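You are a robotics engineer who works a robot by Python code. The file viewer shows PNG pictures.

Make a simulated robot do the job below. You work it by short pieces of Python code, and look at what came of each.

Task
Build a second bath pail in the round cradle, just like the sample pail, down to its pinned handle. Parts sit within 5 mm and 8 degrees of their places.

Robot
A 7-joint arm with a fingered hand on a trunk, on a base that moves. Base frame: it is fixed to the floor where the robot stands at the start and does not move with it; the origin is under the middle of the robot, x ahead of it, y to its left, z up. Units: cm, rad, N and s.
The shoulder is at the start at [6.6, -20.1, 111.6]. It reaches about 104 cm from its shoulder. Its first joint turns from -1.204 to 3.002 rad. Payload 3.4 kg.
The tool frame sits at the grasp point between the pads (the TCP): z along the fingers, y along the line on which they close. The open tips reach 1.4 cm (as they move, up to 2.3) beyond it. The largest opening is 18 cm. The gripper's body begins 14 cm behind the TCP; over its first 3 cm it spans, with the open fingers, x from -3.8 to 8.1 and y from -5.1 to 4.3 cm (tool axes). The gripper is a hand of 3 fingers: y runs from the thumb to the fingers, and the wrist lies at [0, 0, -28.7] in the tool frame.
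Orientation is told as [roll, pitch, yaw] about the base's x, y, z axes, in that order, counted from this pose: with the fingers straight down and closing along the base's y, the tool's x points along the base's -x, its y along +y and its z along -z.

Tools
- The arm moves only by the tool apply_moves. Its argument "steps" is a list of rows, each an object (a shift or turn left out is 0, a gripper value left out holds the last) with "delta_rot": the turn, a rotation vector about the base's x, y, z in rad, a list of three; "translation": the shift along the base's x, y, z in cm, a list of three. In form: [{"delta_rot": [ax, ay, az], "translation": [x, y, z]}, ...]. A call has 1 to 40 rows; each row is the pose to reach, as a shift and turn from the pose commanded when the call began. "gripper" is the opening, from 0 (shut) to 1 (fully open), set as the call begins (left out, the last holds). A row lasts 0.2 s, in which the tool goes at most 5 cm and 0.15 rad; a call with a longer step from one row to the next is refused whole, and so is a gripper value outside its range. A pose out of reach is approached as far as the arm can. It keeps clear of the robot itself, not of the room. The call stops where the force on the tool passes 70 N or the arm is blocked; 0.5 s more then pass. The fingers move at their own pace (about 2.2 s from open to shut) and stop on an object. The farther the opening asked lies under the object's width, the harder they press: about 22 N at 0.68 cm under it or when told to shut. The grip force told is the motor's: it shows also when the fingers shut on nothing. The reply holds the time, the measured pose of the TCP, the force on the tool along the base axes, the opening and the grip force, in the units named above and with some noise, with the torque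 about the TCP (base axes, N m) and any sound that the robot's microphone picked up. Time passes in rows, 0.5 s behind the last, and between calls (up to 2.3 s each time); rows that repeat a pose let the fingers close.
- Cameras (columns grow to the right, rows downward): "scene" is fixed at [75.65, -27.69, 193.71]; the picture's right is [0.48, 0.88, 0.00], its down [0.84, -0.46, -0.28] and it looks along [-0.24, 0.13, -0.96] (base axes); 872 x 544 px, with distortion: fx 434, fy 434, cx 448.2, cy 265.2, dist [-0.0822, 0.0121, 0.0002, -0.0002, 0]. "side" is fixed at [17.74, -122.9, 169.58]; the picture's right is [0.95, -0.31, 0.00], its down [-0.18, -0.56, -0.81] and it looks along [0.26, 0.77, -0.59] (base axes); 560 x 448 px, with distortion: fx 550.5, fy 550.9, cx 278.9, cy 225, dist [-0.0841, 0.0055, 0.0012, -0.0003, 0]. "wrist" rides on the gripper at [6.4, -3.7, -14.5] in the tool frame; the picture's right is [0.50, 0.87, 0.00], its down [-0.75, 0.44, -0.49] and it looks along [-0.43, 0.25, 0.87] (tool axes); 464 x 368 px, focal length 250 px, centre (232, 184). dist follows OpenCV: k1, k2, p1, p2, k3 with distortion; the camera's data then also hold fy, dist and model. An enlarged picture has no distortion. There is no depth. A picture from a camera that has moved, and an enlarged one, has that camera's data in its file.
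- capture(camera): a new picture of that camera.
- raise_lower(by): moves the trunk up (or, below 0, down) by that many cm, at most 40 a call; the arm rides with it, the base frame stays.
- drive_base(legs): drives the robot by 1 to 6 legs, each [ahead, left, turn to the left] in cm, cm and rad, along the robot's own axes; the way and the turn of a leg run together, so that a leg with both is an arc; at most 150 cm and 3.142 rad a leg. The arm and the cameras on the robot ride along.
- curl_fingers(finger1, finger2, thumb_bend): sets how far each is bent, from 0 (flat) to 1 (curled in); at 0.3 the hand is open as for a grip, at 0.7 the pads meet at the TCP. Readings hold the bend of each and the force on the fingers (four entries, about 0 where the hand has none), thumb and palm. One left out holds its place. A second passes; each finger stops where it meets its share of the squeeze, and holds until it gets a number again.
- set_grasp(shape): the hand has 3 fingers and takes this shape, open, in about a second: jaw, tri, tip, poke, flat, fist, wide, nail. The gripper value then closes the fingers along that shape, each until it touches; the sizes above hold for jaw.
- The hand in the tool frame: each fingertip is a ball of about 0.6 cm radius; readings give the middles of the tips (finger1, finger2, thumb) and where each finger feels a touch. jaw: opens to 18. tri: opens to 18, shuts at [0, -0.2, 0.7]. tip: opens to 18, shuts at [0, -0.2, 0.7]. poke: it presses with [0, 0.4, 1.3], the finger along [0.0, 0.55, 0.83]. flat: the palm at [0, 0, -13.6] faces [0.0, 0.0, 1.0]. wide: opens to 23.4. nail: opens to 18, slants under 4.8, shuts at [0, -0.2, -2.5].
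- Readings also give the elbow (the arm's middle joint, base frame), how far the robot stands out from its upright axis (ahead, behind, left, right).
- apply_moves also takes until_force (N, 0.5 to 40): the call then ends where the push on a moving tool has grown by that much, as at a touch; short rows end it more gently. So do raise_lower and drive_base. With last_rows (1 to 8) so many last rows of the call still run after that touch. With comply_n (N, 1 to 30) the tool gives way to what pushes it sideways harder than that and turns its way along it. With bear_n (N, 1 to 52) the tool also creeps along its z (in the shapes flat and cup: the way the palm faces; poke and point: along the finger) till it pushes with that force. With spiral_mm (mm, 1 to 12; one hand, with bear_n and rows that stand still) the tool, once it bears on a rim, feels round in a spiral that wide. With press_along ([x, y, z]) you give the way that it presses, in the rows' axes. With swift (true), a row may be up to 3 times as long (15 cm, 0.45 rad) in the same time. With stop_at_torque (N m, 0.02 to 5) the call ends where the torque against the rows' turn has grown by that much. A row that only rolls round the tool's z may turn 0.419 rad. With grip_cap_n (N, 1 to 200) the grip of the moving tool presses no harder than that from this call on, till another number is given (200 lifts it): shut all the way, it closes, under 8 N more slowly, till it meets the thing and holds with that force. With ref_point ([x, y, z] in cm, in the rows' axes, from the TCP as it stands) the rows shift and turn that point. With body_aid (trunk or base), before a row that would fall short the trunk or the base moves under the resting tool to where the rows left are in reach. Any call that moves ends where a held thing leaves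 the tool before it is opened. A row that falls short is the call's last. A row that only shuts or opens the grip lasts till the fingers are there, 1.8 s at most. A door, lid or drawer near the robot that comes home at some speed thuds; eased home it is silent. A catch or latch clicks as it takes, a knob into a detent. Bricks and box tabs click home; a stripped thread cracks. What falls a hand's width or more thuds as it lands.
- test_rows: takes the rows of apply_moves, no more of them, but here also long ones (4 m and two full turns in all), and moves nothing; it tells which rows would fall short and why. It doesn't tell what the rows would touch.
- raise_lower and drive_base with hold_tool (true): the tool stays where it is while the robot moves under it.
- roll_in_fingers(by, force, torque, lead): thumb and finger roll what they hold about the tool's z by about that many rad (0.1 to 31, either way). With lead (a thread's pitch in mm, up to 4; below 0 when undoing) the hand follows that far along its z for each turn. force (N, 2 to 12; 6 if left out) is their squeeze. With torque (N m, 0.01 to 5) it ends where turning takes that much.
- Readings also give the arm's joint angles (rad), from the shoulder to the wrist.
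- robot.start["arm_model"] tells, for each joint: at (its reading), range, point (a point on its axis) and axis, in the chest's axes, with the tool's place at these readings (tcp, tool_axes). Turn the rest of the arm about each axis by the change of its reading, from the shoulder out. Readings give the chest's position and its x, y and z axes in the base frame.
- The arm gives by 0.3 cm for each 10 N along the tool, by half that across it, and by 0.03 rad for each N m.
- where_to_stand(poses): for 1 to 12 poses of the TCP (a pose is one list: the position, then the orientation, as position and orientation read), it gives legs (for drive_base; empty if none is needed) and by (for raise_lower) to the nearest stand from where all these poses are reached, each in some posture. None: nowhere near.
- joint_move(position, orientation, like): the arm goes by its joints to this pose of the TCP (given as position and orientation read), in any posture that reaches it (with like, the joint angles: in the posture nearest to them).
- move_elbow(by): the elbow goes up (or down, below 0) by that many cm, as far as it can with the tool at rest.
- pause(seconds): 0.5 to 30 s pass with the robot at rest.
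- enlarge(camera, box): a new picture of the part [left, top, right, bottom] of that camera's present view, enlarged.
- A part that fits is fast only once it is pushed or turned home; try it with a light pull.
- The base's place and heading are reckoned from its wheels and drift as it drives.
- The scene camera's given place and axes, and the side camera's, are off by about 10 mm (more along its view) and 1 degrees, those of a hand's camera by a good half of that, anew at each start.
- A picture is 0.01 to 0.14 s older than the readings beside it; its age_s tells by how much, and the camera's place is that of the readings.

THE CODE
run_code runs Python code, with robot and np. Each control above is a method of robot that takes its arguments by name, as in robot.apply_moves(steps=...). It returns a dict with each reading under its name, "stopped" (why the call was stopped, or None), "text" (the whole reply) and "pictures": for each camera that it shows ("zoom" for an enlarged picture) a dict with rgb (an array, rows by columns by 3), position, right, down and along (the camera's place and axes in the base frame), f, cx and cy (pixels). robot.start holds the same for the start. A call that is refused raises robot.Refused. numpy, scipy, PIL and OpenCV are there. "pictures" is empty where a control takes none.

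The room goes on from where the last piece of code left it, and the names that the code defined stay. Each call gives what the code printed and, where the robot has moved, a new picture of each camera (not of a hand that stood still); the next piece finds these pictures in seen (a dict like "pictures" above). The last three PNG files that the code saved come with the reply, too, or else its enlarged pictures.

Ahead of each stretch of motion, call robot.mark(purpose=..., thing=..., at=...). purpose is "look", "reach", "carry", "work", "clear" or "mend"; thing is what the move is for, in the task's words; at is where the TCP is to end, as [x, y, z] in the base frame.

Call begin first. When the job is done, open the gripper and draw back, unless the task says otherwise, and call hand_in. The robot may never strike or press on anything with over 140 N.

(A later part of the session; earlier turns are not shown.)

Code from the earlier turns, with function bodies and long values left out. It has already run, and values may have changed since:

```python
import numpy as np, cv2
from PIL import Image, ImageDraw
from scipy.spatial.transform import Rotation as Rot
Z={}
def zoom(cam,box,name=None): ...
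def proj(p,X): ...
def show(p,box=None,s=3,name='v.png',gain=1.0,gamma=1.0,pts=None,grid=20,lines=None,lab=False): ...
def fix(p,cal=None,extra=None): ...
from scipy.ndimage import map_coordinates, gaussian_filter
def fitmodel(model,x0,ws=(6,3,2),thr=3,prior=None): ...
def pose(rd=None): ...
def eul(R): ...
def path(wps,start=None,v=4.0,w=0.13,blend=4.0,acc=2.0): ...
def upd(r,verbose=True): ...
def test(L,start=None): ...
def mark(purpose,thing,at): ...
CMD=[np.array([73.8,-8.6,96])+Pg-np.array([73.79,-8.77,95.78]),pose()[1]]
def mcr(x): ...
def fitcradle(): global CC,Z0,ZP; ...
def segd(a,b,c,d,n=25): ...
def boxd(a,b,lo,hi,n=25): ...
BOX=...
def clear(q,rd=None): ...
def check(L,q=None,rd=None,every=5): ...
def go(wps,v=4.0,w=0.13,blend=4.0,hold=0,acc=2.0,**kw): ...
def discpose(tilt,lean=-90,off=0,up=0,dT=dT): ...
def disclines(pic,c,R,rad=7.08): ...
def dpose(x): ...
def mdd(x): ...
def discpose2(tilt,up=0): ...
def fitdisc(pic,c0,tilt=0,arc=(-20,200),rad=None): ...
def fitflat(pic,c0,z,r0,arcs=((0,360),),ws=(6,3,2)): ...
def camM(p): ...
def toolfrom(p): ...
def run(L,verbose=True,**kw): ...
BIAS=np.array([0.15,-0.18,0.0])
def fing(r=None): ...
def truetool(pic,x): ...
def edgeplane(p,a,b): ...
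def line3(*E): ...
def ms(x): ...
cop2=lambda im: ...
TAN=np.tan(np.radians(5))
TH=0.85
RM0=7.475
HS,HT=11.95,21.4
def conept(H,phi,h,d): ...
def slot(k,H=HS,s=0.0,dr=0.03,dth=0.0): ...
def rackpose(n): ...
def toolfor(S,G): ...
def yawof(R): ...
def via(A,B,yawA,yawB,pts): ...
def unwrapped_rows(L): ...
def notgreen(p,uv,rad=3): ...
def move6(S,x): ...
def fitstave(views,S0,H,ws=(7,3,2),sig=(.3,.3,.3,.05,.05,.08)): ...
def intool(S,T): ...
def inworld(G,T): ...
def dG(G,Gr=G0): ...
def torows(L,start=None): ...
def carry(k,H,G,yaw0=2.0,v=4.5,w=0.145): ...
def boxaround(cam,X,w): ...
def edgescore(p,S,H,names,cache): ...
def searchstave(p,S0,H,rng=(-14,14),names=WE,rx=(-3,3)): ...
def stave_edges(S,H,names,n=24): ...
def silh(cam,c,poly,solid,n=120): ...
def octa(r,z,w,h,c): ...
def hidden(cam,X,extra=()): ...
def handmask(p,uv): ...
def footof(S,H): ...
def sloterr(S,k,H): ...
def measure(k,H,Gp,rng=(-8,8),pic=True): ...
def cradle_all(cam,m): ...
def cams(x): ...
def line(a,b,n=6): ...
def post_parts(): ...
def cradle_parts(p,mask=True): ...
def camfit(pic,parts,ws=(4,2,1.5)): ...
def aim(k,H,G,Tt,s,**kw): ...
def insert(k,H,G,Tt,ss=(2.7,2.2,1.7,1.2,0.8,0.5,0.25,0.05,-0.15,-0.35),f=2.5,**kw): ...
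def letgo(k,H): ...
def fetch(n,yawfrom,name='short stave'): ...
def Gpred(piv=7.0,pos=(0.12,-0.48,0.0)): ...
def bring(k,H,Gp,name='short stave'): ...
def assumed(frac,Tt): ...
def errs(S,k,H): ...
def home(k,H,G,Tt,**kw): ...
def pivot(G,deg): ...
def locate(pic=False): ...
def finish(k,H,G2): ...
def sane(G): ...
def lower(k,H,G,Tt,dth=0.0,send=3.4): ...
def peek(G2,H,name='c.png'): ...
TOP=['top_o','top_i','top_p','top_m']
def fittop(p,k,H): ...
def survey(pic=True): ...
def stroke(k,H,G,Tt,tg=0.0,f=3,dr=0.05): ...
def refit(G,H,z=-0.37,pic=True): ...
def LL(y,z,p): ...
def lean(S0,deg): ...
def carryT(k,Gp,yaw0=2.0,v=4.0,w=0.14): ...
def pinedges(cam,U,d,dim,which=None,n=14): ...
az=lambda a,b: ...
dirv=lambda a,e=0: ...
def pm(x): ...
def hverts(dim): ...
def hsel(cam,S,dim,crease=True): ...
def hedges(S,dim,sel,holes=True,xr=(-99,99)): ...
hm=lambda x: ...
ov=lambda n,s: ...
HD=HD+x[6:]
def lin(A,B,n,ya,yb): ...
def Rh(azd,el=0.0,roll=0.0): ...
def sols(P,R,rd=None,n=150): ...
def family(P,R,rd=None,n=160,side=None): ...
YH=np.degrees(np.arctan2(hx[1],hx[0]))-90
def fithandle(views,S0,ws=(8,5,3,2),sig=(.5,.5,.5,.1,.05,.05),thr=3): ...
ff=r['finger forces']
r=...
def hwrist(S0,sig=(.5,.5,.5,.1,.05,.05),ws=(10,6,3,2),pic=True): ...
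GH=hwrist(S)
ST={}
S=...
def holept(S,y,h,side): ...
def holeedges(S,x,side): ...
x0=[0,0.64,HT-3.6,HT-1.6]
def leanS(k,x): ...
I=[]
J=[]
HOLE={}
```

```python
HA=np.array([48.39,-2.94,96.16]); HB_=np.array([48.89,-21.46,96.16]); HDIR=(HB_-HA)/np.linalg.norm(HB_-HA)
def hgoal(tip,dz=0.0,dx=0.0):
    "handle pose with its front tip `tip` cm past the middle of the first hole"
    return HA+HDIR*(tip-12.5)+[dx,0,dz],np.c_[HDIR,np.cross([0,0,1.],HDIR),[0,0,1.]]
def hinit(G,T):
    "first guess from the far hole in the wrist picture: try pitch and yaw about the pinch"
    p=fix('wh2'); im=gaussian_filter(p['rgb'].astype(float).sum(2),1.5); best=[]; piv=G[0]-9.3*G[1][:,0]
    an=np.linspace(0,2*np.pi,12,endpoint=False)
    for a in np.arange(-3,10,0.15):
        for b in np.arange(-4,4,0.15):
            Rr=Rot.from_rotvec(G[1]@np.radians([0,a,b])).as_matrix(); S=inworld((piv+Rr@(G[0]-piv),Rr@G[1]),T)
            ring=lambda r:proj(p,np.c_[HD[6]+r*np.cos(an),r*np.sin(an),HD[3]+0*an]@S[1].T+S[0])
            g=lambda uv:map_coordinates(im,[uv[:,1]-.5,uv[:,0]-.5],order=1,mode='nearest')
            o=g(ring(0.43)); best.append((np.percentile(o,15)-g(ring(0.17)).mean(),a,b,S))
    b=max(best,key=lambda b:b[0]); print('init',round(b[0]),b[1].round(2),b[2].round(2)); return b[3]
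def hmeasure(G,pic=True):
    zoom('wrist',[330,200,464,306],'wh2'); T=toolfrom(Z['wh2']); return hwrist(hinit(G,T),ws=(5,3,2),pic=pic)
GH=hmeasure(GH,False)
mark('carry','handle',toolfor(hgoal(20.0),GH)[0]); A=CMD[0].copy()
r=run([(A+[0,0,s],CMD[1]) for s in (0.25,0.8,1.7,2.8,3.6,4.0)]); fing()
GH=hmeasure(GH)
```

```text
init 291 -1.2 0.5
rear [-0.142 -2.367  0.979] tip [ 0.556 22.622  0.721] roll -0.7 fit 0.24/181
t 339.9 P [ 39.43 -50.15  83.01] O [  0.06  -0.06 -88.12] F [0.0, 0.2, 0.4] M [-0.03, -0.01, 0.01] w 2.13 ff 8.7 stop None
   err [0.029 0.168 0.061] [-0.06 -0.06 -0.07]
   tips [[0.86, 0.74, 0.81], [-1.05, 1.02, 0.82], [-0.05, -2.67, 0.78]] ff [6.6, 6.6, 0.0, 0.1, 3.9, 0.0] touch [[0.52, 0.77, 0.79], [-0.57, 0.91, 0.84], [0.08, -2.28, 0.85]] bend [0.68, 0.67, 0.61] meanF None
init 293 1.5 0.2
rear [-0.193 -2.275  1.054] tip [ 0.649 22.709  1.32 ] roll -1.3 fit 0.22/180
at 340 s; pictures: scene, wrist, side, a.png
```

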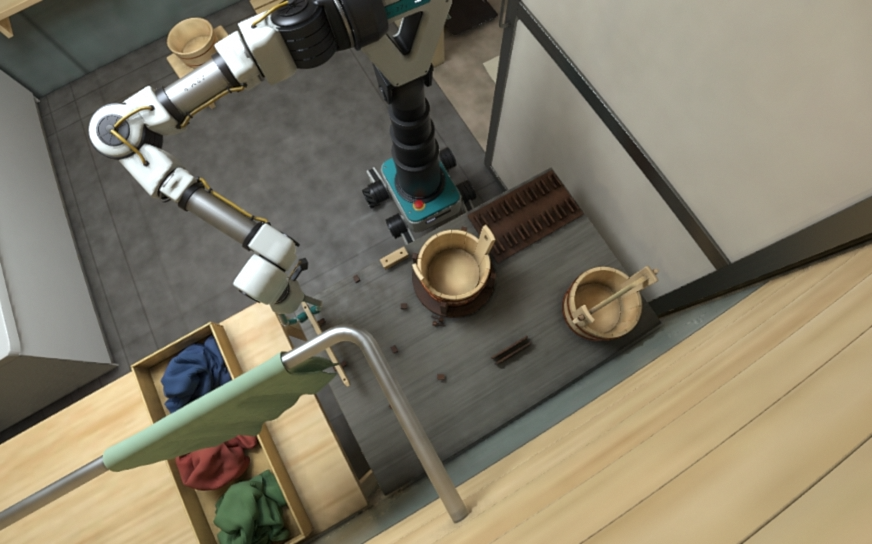

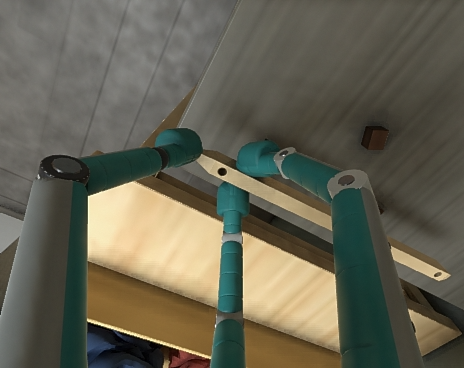

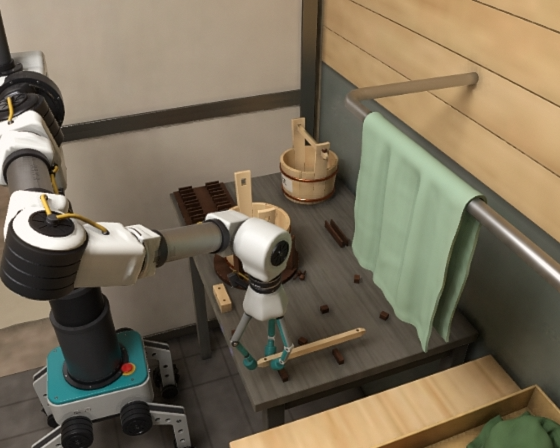

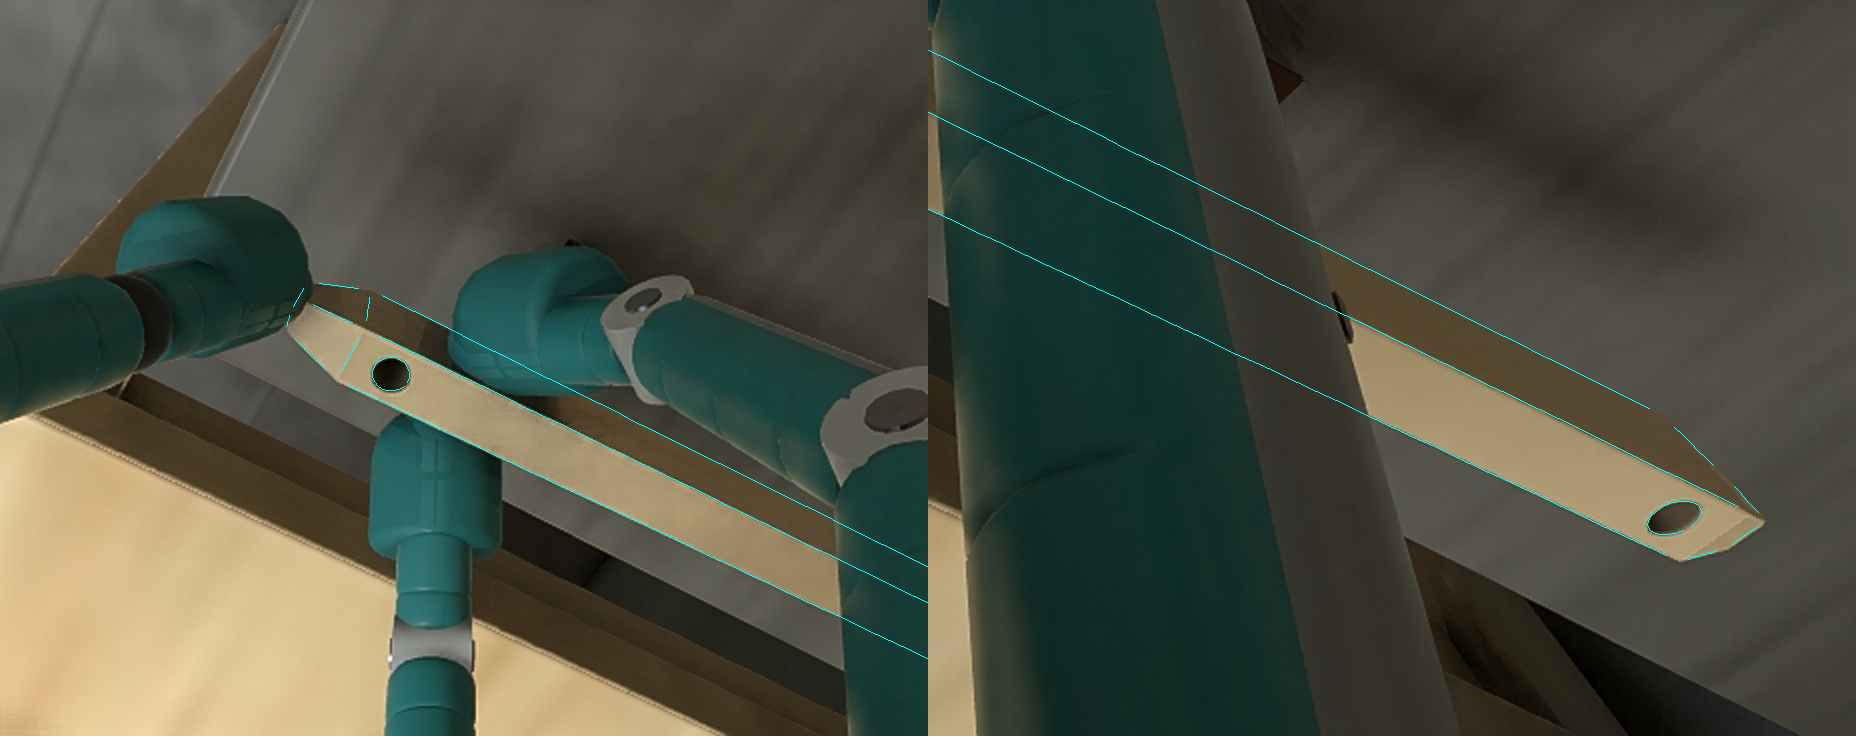

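```python
def hclear(L,G):
    m={}
    for T in L:
        S=inworld(G,T); a,b=S[0]-12.5*S[1][:,0],S[0]+12.5*S[1][:,0]
        for k,(lo,hi) in BOX.items(): m[k]=min(m.get(k,99),boxd(a,b,lo,hi)-0.9)
    print({k:round(float(d),1) for k,d in m.items() if d<7})
Pb,Rb=toolfor(hgoal(-1.9),GH); yb=np.degrees(eul(Rb)[2]); yb-=360*(yb>0); print(Pb,np.degrees(eul(Rb)),yb)
A=CMD[0].copy()
wp=via(CMD[1],Rb,YH,yb,[(A+[0,3,5],0.0),([39.8,-36,99],0.04),([40.5,-26,103.5],0.15),([43,-4,104],0.5),([46.5,15,103.5],0.88),(Pb+[0,1.2,5],1.0)])+[(Pb+[0,0.6,0.6],Rb,2.0),(Pb,Rb,1.0)]
L=path(wp,start=tuple(CMD),v=4.0,w=0.09,blend=5,acc=1.2); print(len(L)); hclear(L,GH); check(L,every=6); t=test(L); print(t)
for T in L[::3]: S=inworld(GH,T); print(T[0].round(1),(S[0]+12.5*S[1][:,0]).round(1))
```

```text
[47.866 21.686 97.236] [  0.653  -1.279 179.616] -180.38426364365122
29
{'table': 2.5, 'bench': 6.8, 'pail': 6.1, 'tallA': 2.8, 'tallB': 0.1}
0 [ 39.6 -50.   83.7] [ 1.84  1.55 -2.22  2.07  1.37 -1.22  0.52] elb [  6. -59. 125.] wr [ 40. -50. 112.] 0.000
6 [ 39.8 -35.9  98.9] [ 2.05  1.43 -2.02  2.37  1.61 -1.53  0.97] elb [ 11. -58. 129.] wr [ 40. -36. 128.] 0.000
12 [ 41.8 -14.8 103.8] [ 2.07  0.86 -1.9   2.37  1.82 -1.4   1.93] elb [ 27. -48. 138.] wr [ 42. -15. 132.] 0.000
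18 [ 44.4   3.8 103.8] [ 2.02  0.34 -1.84  2.06  1.9  -1.31  2.64] elb [ 37. -31. 141.] wr [ 45.   4. 133.] 0.000
24 [ 47.6  21.2 102.5] [ 2.1  -0.19 -1.97  1.51  2.17 -1.18  3.  ] elb [ 36. -11. 144.] wr [ 48.  22. 131.] 0.000
28 [47.9 21.7 97.2] [ 2.09 -0.27 -2.11  1.48  2.23 -1.05  3.  ] elb [ 35.  -8. 143.] wr [ 49.  22. 126.] 0.000
{}
every row is in reach
fingertips at the last pose, as now bent (base frame): [[48.6, 21.1, 96.6], [46.7, 20.9, 96.6], [47.7, 24.6, 96.5]]
[ 39.6 -50.   83.7] [ 62.2 -48.6  82.4]
[ 39.6 -44.5  90.9] [ 62.3 -43.4  89.6]
[ 39.8 -35.9  98.9] [ 62.5 -36.1  97.6]
[ 40.6 -25.2 103.5] [ 62.9 -29.7 102.2]
[ 41.8 -14.8 103.8] [ 62.1 -25.  102.5]
[ 42.9  -4.6 104. ] [ 59.9 -19.7 102.8]
[ 44.4   3.8 103.8] [ 56.8 -15.3 102.6]
[ 45.9  12.  103.6] [ 52.9  -9.6 102.5]
[ 47.6  21.2 102.5] [ 49.   -1.5 101.4]
[47.9 22.  97.9] [48.3 -0.7 96.8]
at 340 s; pictures: scene, wrist, side
```

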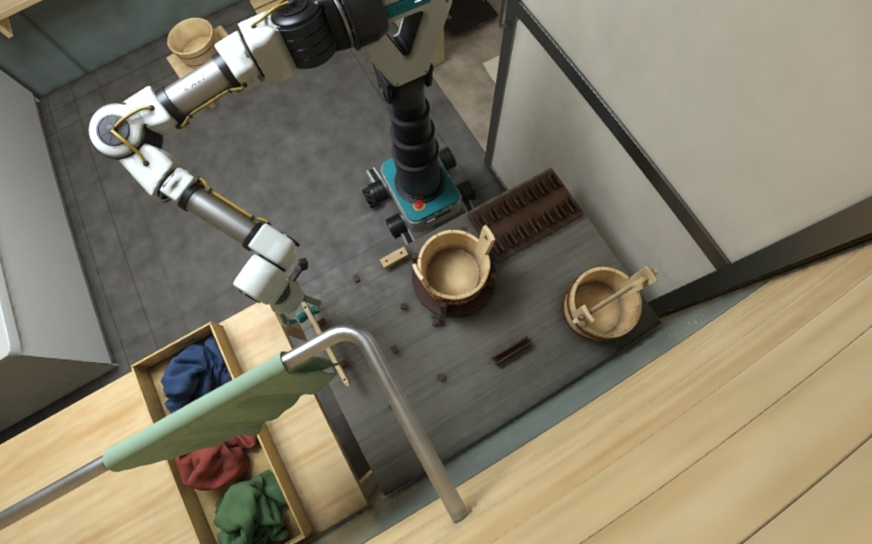

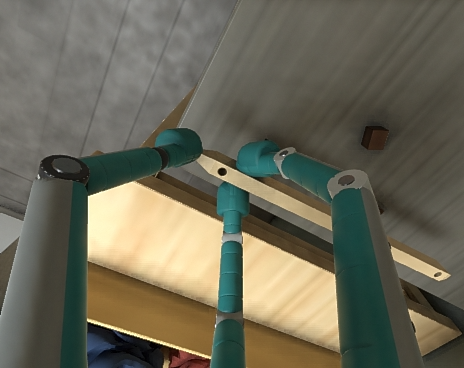

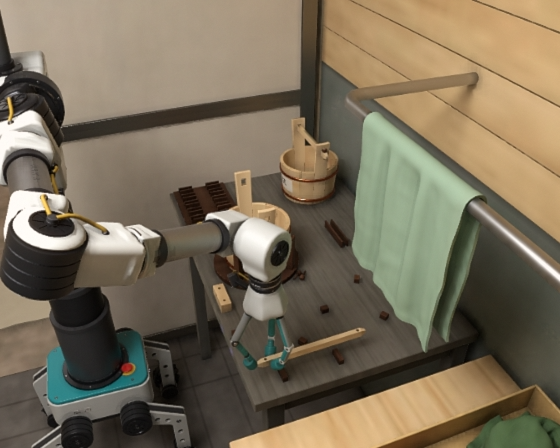

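```python
wp=via(CMD[1],Rb,YH,yb,[(A+[0,3,5],0.0),([39.8,-36,99],0.04),([40.5,-26,103.8],0.15),([43,-4,104.3],0.5),([46.5,15,104],0.88),(Pb+[0,2.0,6],1.0)])+[(Pb+[0,1.0,0.8],Rb,2.0),(Pb,Rb,0.8)]
L=path(wp,start=tuple(CMD),v=4.0,w=0.09,blend=4,acc=1.2); t=test(L); print(len(L),t)
for T in L[-8:]: S=inworld(GH,T); print(T[0].round(1),(S[0]+12.5*S[1][:,0]).round(1))
if t.startswith('every'):
    r=run(L); fing(); print(r['elbow'],r['joint angles'])
    GH=hmeasure(GH)
```

```text
30 every row is in reach
fingertips at the last pose, as now bent (base frame): [[48.6, 21.1, 96.6], [46.7, 20.9, 96.6], [47.7, 24.6, 96.5]]
[ 46.6  15.5 103.9] [ 51.2  -6.8 102.8]
[ 47.2  19.3 103.6] [ 49.9  -3.2 102.5]
[ 47.7  22.4 103.3] [ 48.8  -0.3 102.3]
[ 47.9  23.4 101.9] [ 48.3   0.7 100.9]
[ 47.9  23.1 100. ] [48.3  0.3 98.9]
[47.9 22.6 98.4] [48.3 -0.1 97.3]
[47.9 22.1 97.7] [48.3 -0.6 96.6]
[47.9 21.7 97.2] [48.3 -1.  96.2]
t 346.6 P [47.85 21.97 97.4 ] O [  0.57  -1.03 180.02] F [-0.3, -0.7, -0.8] M [0.02, 0.0, 0.0] w 2.05 ff 8.2 stop None
   err [0.134 0.104 0.164] [ 0.08 -0.25  0.41]
   tips [[0.86, 0.74, 0.81], [-1.05, 1.02, 0.82], [-0.05, -2.67, 0.78]] ff [6.5, 6.4, 0.0, 0.0, 3.6, 0.0] touch [[0.56, 0.78, 0.76], [-0.58, 0.96, 0.81], [0.03, -2.13, 0.77]] bend [0.68, 0.67, 0.61] meanF None
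[35.06, -7.64, 143.58] [2.114, -0.26, -2.103, 1.524, 2.224, -1.028, 3.018]
init 434 0.6 -0.1
rear [-0.203 -2.19   1.048] tip [ 0.633 22.79   1.588] roll -2.0 fit 0.24/178
at 347 s; pictures: scene, wrist, side, a.png
```

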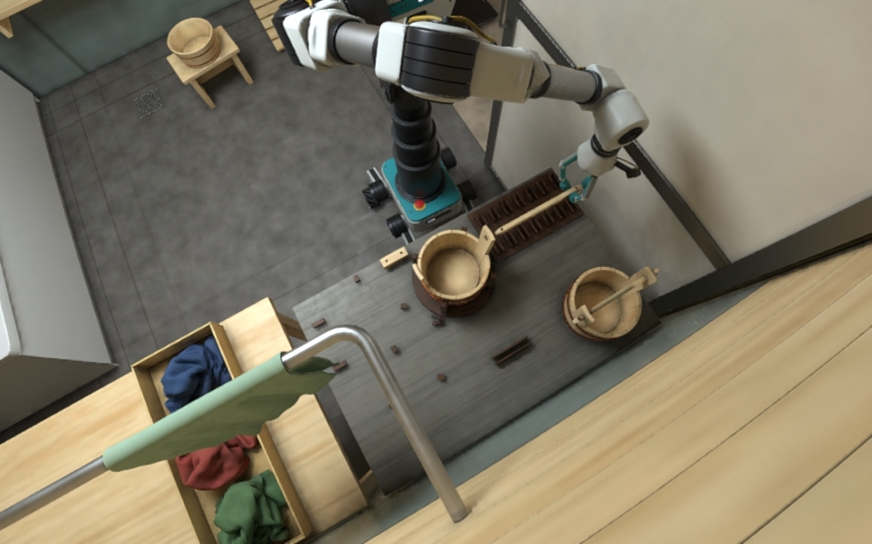

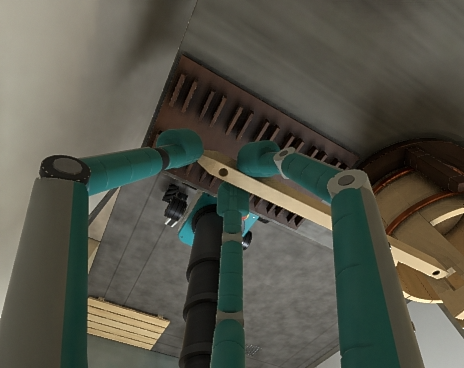

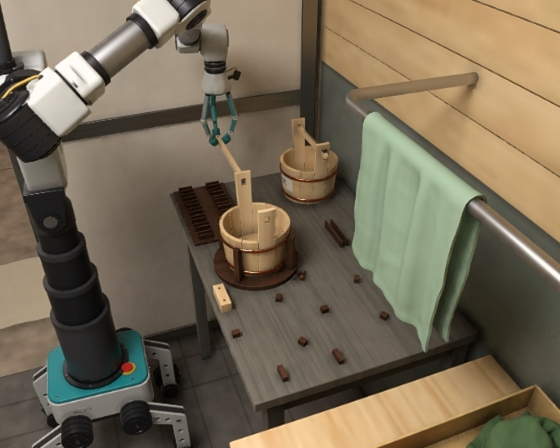

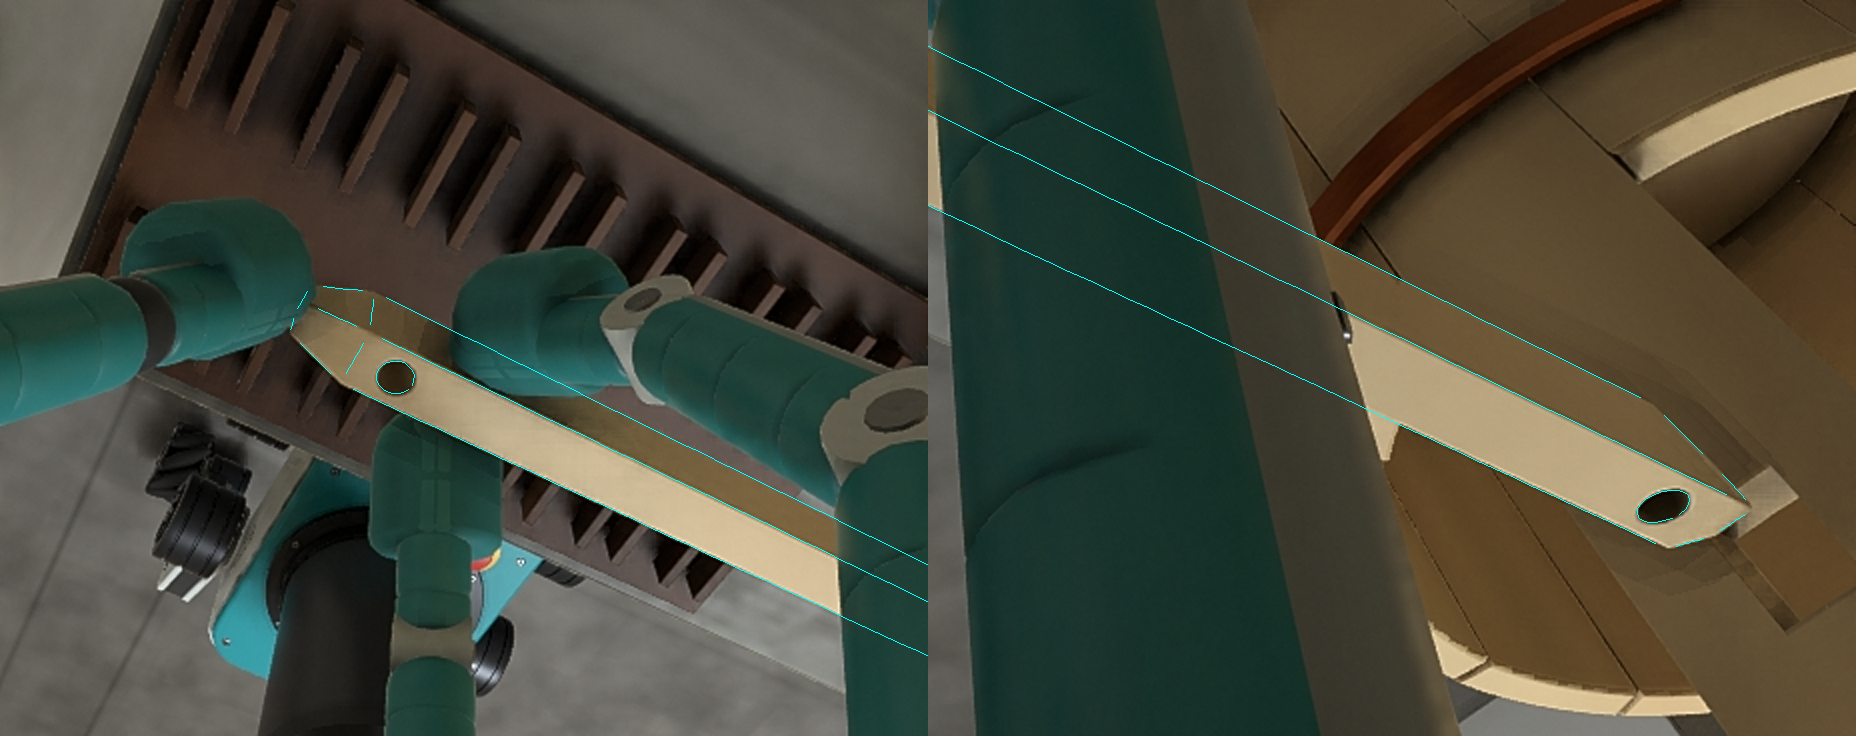

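```python
def boxof(cam,X,m=4):
    p=fix(dict(robot.capture(camera=cam)['pictures'][cam],cam=cam)); uv=proj(p,np.array(X)); return [int(uv[:,0].min()-m),int(uv[:,1].min()-m),int(uv[:,0].max()+m+1),int(uv[:,1].max()+m+1)]
def seethru(cam,X):
    "not hidden by a tall stave"
    ok=np.ones(len(X),bool)
    for k in (0,7):
        S=ST[k]; c=S[1].T@(cam-S[0]); Y=(X-S[0])@S[1]
        for off in (-0.6,-0.2,0.2,0.55):
            t=(off-Y[:,0])/(c[0]-Y[:,0]); Q=Y+t[:,None]*(c-Y); ok&=~((t>0)&(t<1)&(abs(Q[:,1])<2.3)&(Q[:,2]<0.15))
        ok&=~((abs(Y[:,0])<0.6)&(abs(Y[:,1])<2.3))
    return ok
def hworld(S0,pic=True,xr=(-7.5,99),sig=(.5,.5,.5,.01,.03,.03)):
    V=hverts(HD)@S0[1].T+S0[0]; zoom('scene',boxof('scene',V),'hs'); zoom('side',boxof('side',V),'hd2'); ps,pd=fix('hs'),fix('hd2')
    S,e,n=fithandle([(p,xr,1,lambda X,p=p:seethru(p['position'],X)) for p in (ps,pd)],S0,ws=(6,4,2),sig=sig); hrep(S); print('   fit %.2f/%d'%(e,n))
    if pic:
        for p,f,s in ((ps,'b.png',1.6),(pd,'c.png',2)): show(p,s=s,name=f,grid=0,lines=[proj(p,X) for X,_ in hedges(S,HD,hsel(p['position'],S,HD))])
    return S
def hrep(S):
    Rg=hgoal(0)[1]; f=lambda s:Rg.T@(S[0]+s*S[1][:,0]-HA); a,b=f(-9.5),f(12.5); at=lambda x:(a+(b-a)*(x-a[0])/(b[0]-a[0]))[1:]
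    print('   tip (along,left,up)',b,'grip',a,'at hole0',at(0),'at hole7',at(18.52),'roll %.1f'%np.degrees(np.arcsin(S[1][2,1])))
S1=inworld(GH,toolfrom(Z['wh'])); hrep(S1); SW=hworld(S1)
```

```text
tip (along,left,up) [-1.827  0.124 -0.079] grip [-23.825   0.01    0.195] at hole0 [ 0.134 -0.101] at hole7 [ 0.23  -0.331] roll 1.0
   tip (along,left,up) [-1.896  0.202 -0.087] grip [-23.893   0.111   0.289] at hole0 [ 0.21  -0.119] at hole7 [ 0.287 -0.436] roll 0.8
   fit 0.25/396
at 347 s; pictures: b.png, c.png
```

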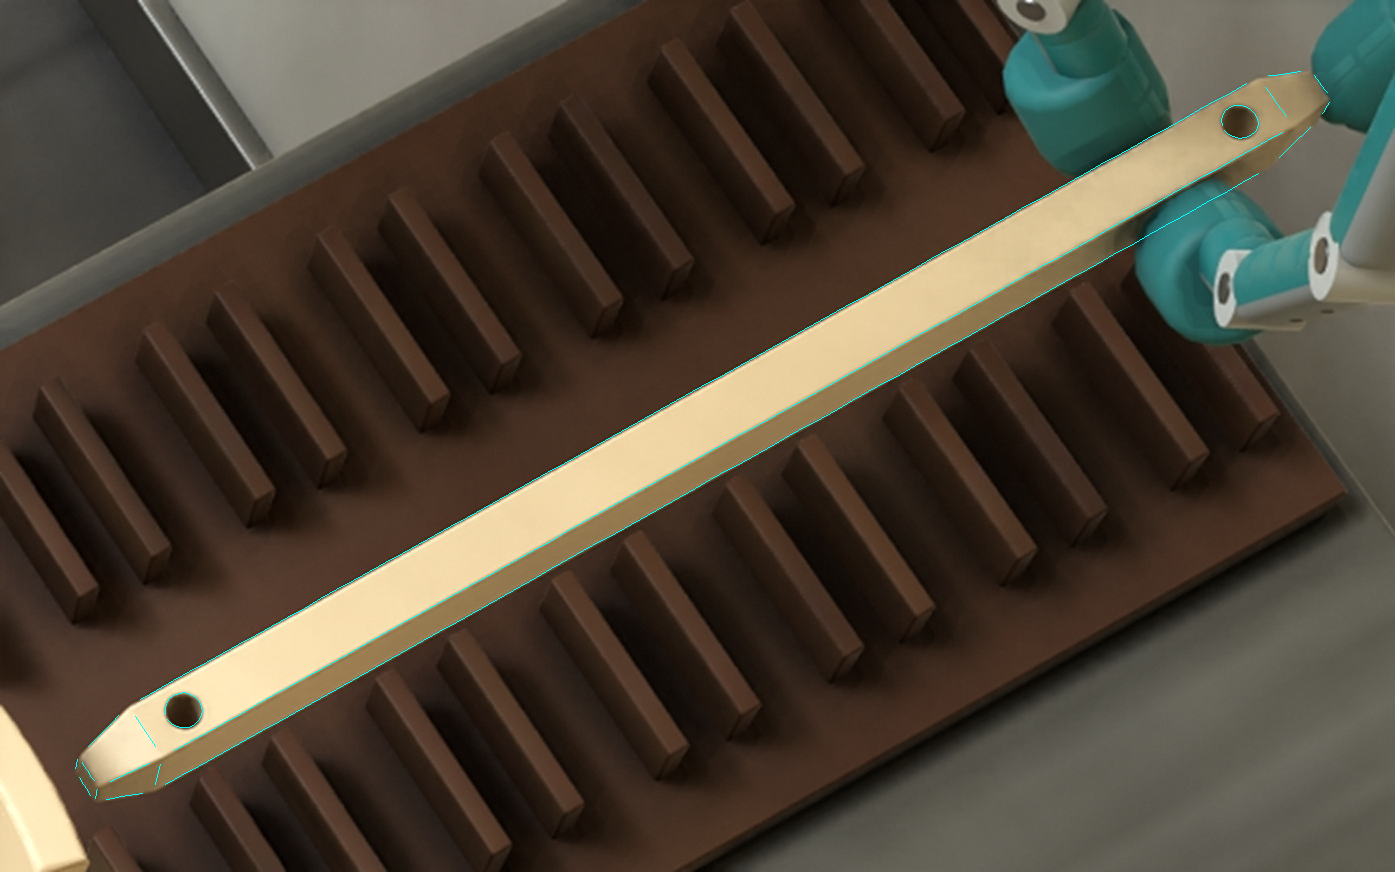

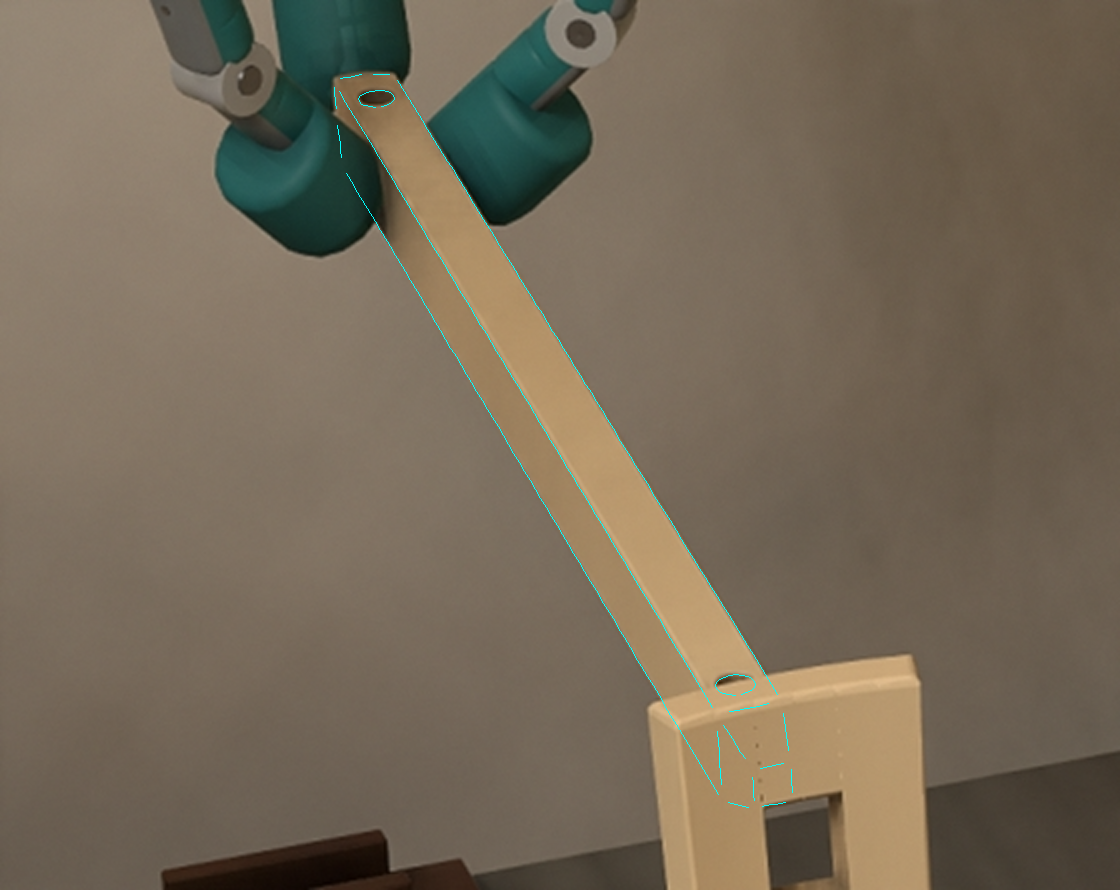

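```python
def haim(SW,keep=0.5):
    Tr=(pose()[0]+BIAS,pose()[1]); Ge=intool(SW,Tr); e=Tr[0]-CMD[0]; er=Rot.from_matrix(Tr[1]@CMD[1].T).as_rotvec()
    def f(tip,k=keep,**kw):
        P,R=toolfor(hgoal(tip,**kw),Ge); return P-k*e-(1-k)*np.array([0,0,0.04]),Rot.from_rotvec(-k*er).as_matrix()@R
    return f
f=haim(SW); mark('work','handle',f(20.0)[0])
a=f(-1.3,0.8,dz=0.03); d=Rot.from_matrix(a[1]@CMD[1].T).as_rotvec(); print(a[0]-CMD[0],np.degrees(d))
L=[(CMD[0]+(a[0]-CMD[0])*0.5,Rot.from_rotvec(d*0.5).as_matrix()@CMD[1]),a]+[f(s,0.6,dz=0.05) for s in (-0.9,-0.5,-0.1,0.3,0.8)]+[f(s,0.4,dz=0.03) for s in list(np.arange(1.5,16,1.0))+[16.1,16.4]]
t=test(L); print(len(L),t)
if t.startswith('every'):
    r=run(L,until_force=3); fing(); print(r.get('sound'))
    GH=hmeasure(GH); S1=inworld(GH,toolfrom(Z['wh'])); hrep(S1); SW=hworld(S1)
```

```text
[-0.052 -0.559 -0.251] [-0.982  0.745 -0.147]
24 every row is in reach
fingertips at the last pose, as now bent (base frame): [[49.1, 2.9, 96.4], [47.2, 2.7, 96.4], [48.2, 6.4, 96.3]]
t 354.8 P [48.32  3.59 97.03] O [  1.49  -1.78 179.62] F [0.0, -0.2, -0.2] M [0.03, 0.02, 0.0] w 2.04 ff 8.6 stop None
   err [ 0.124 -0.065 -0.004] [ 0.12 -0.14  0.01]
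   tips [[0.86, 0.74, 0.81], [-1.05, 1.02, 0.82], [-0.05, -2.67, 0.78]] ff [6.5, 6.4, 0.0, 0.0, 3.5, 0.0] touch [[0.43, 0.79, 0.81], [-0.65, 0.86, 0.73], [0.01, -2.19, 0.88]] bend [0.68, 0.67, 0.61] meanF None
None
init 494 0.3 0.05
rear [-0.213 -2.172  1.064] tip [ 0.639 22.805  1.728] roll -1.9 fit 0.24/159
   tip (along,left,up) [16.503  0.136 -0.044] grip [-5.497  0.14  -0.009] at hole0 [ 0.139 -0.017] at hole7 [ 0.136 -0.047] roll 0.2
   tip (along,left,up) [16.479  0.034 -0.081] grip [-5.521  0.075  0.045] at hole0 [0.065 0.013] at hole7 [ 0.03  -0.093] roll 0.1
   fit 0.25/353
at 355 s; pictures: scene, wrist, side, a.png, b.png, c.png
```

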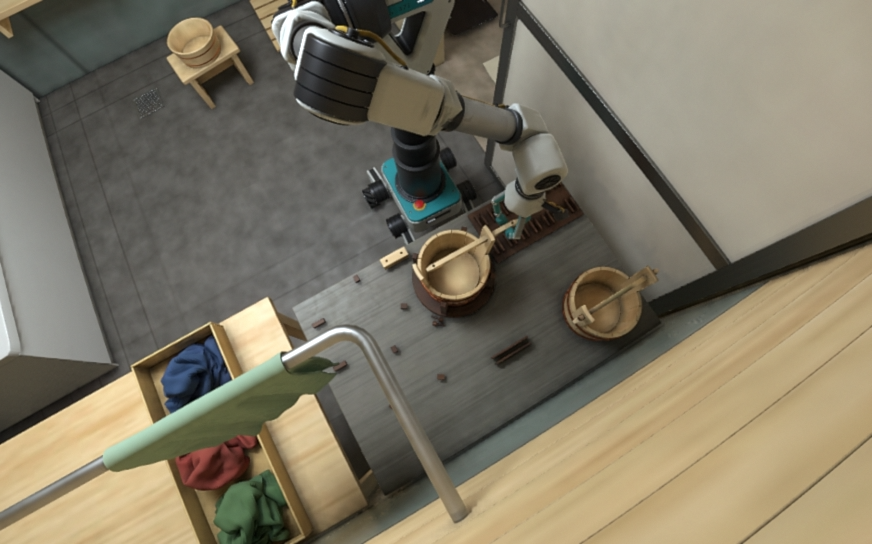

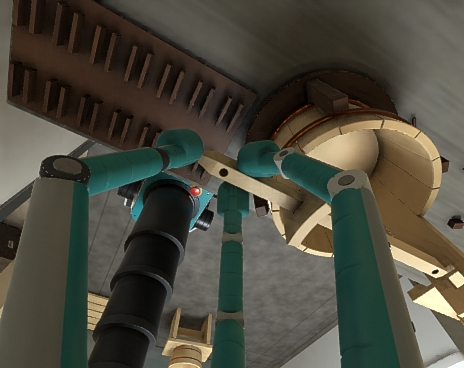

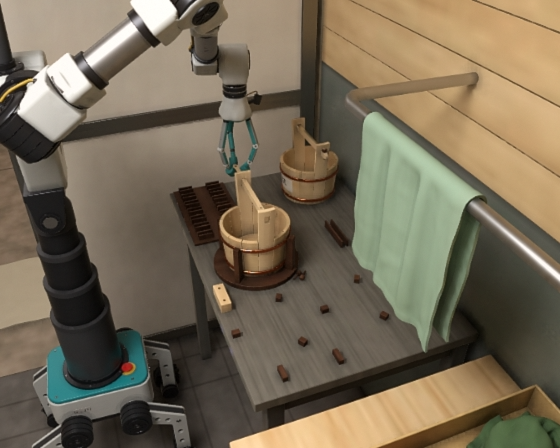

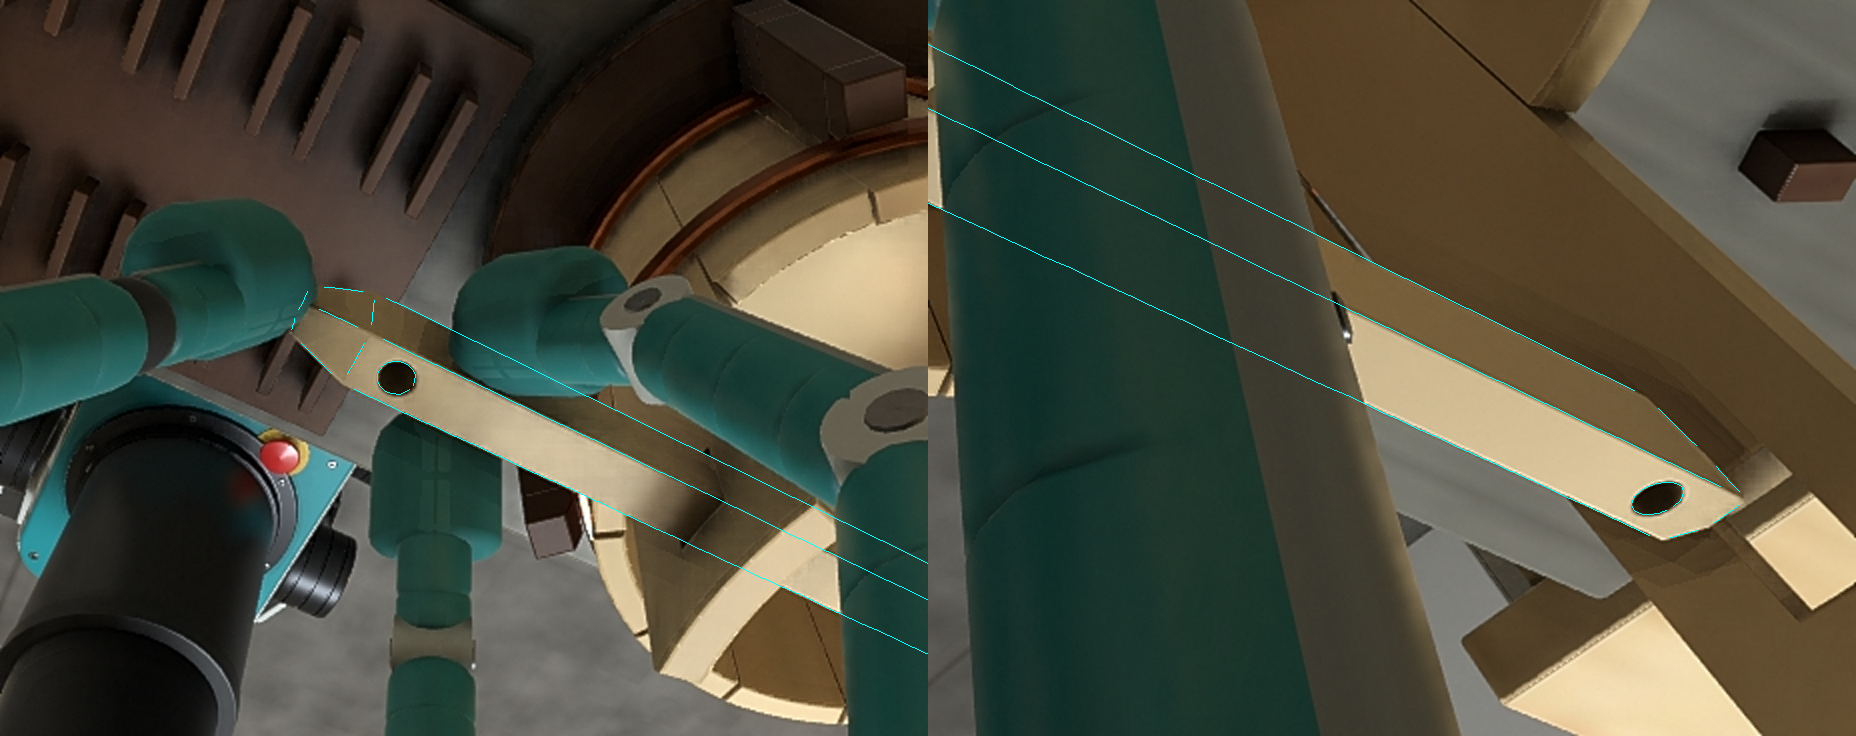

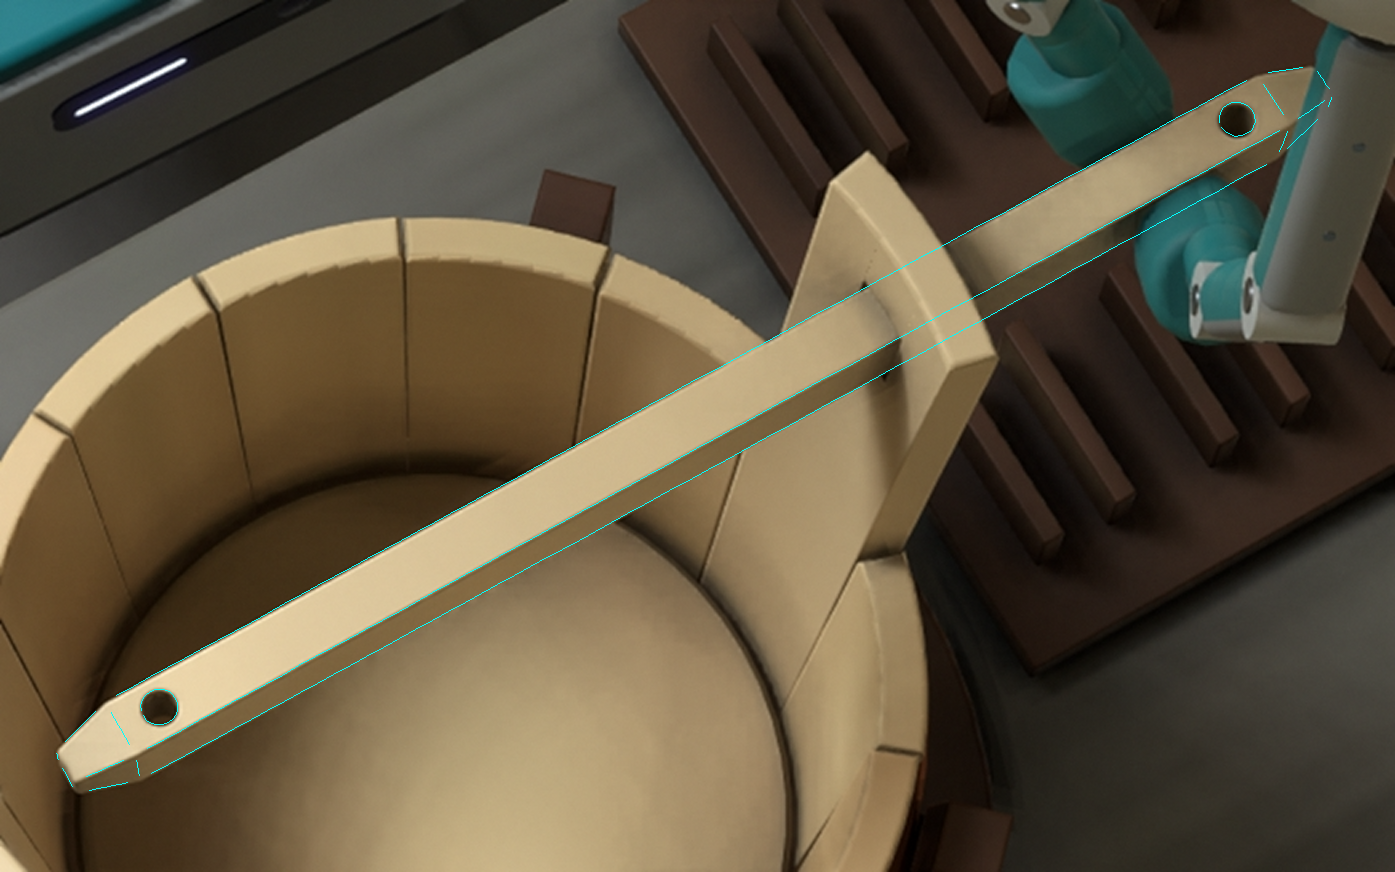

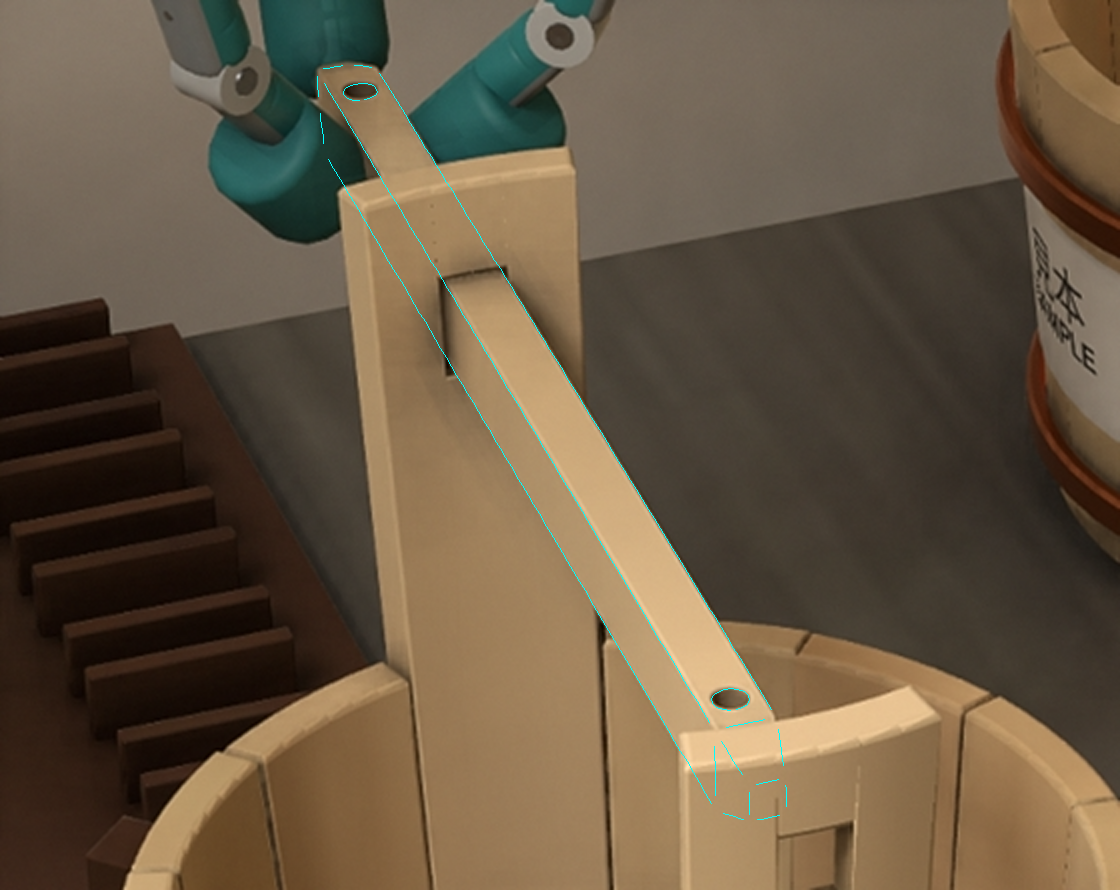

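```python
f=haim(SW)
L=[f(s,1.0,dz=-0.02) for s in (16.8,17.3,17.8,18.2,18.6,19.0,19.4,19.7,19.85)]; print(L[0][0]-CMD[0],np.degrees(Rot.from_matrix(L[0][1]@CMD[1].T).as_rotvec()))
r=run(L,until_force=3); fing(); print(r.get('sound'))
S1=inworld(GH,toolfrom(dict(robot.capture(camera='wrist')['pictures']['wrist'],cam='wrist'))); hrep(S1); SW=hworld(S1)
```

```text
[-0.068 -0.318 -0.07 ] [-0.331  0.051  0.108]
t 357.1 P [48.16  0.42 97.17] O [  2.01  -2.06 179.56] F [-0.4, 0.2, -0.8] M [0.04, -0.03, -0.01] w 2.04 ff 8.2 stop None
   err [-0.051  0.131  0.206] [-0.06  0.1  -0.13]
   tips [[0.86, 0.74, 0.81], [-1.05, 1.02, 0.82], [-0.05, -2.67, 0.78]] ff [6.6, 6.3, 0.0, 0.0, 3.6, 0.1] touch [[0.53, 0.87, 0.83], [-0.55, 0.91, 0.79], [0.0, -2.2, 0.88]] bend [0.68, 0.67, 0.61] meanF None
None
   tip (along,left,up) [19.749 -0.158  0.014] grip [-2.25  -0.154 -0.112] at hole0 [-0.155 -0.099] at hole7 [-0.158  0.007] roll -0.2
   tip (along,left,up) [19.769 -0.134 -0.018] grip [-2.231 -0.096  0.018] at hole0 [-0.1    0.014] at hole7 [-0.131 -0.016] roll -0.2
   fit 0.25/353
at 357 s; pictures: scene, wrist, side, b.png, c.png
```

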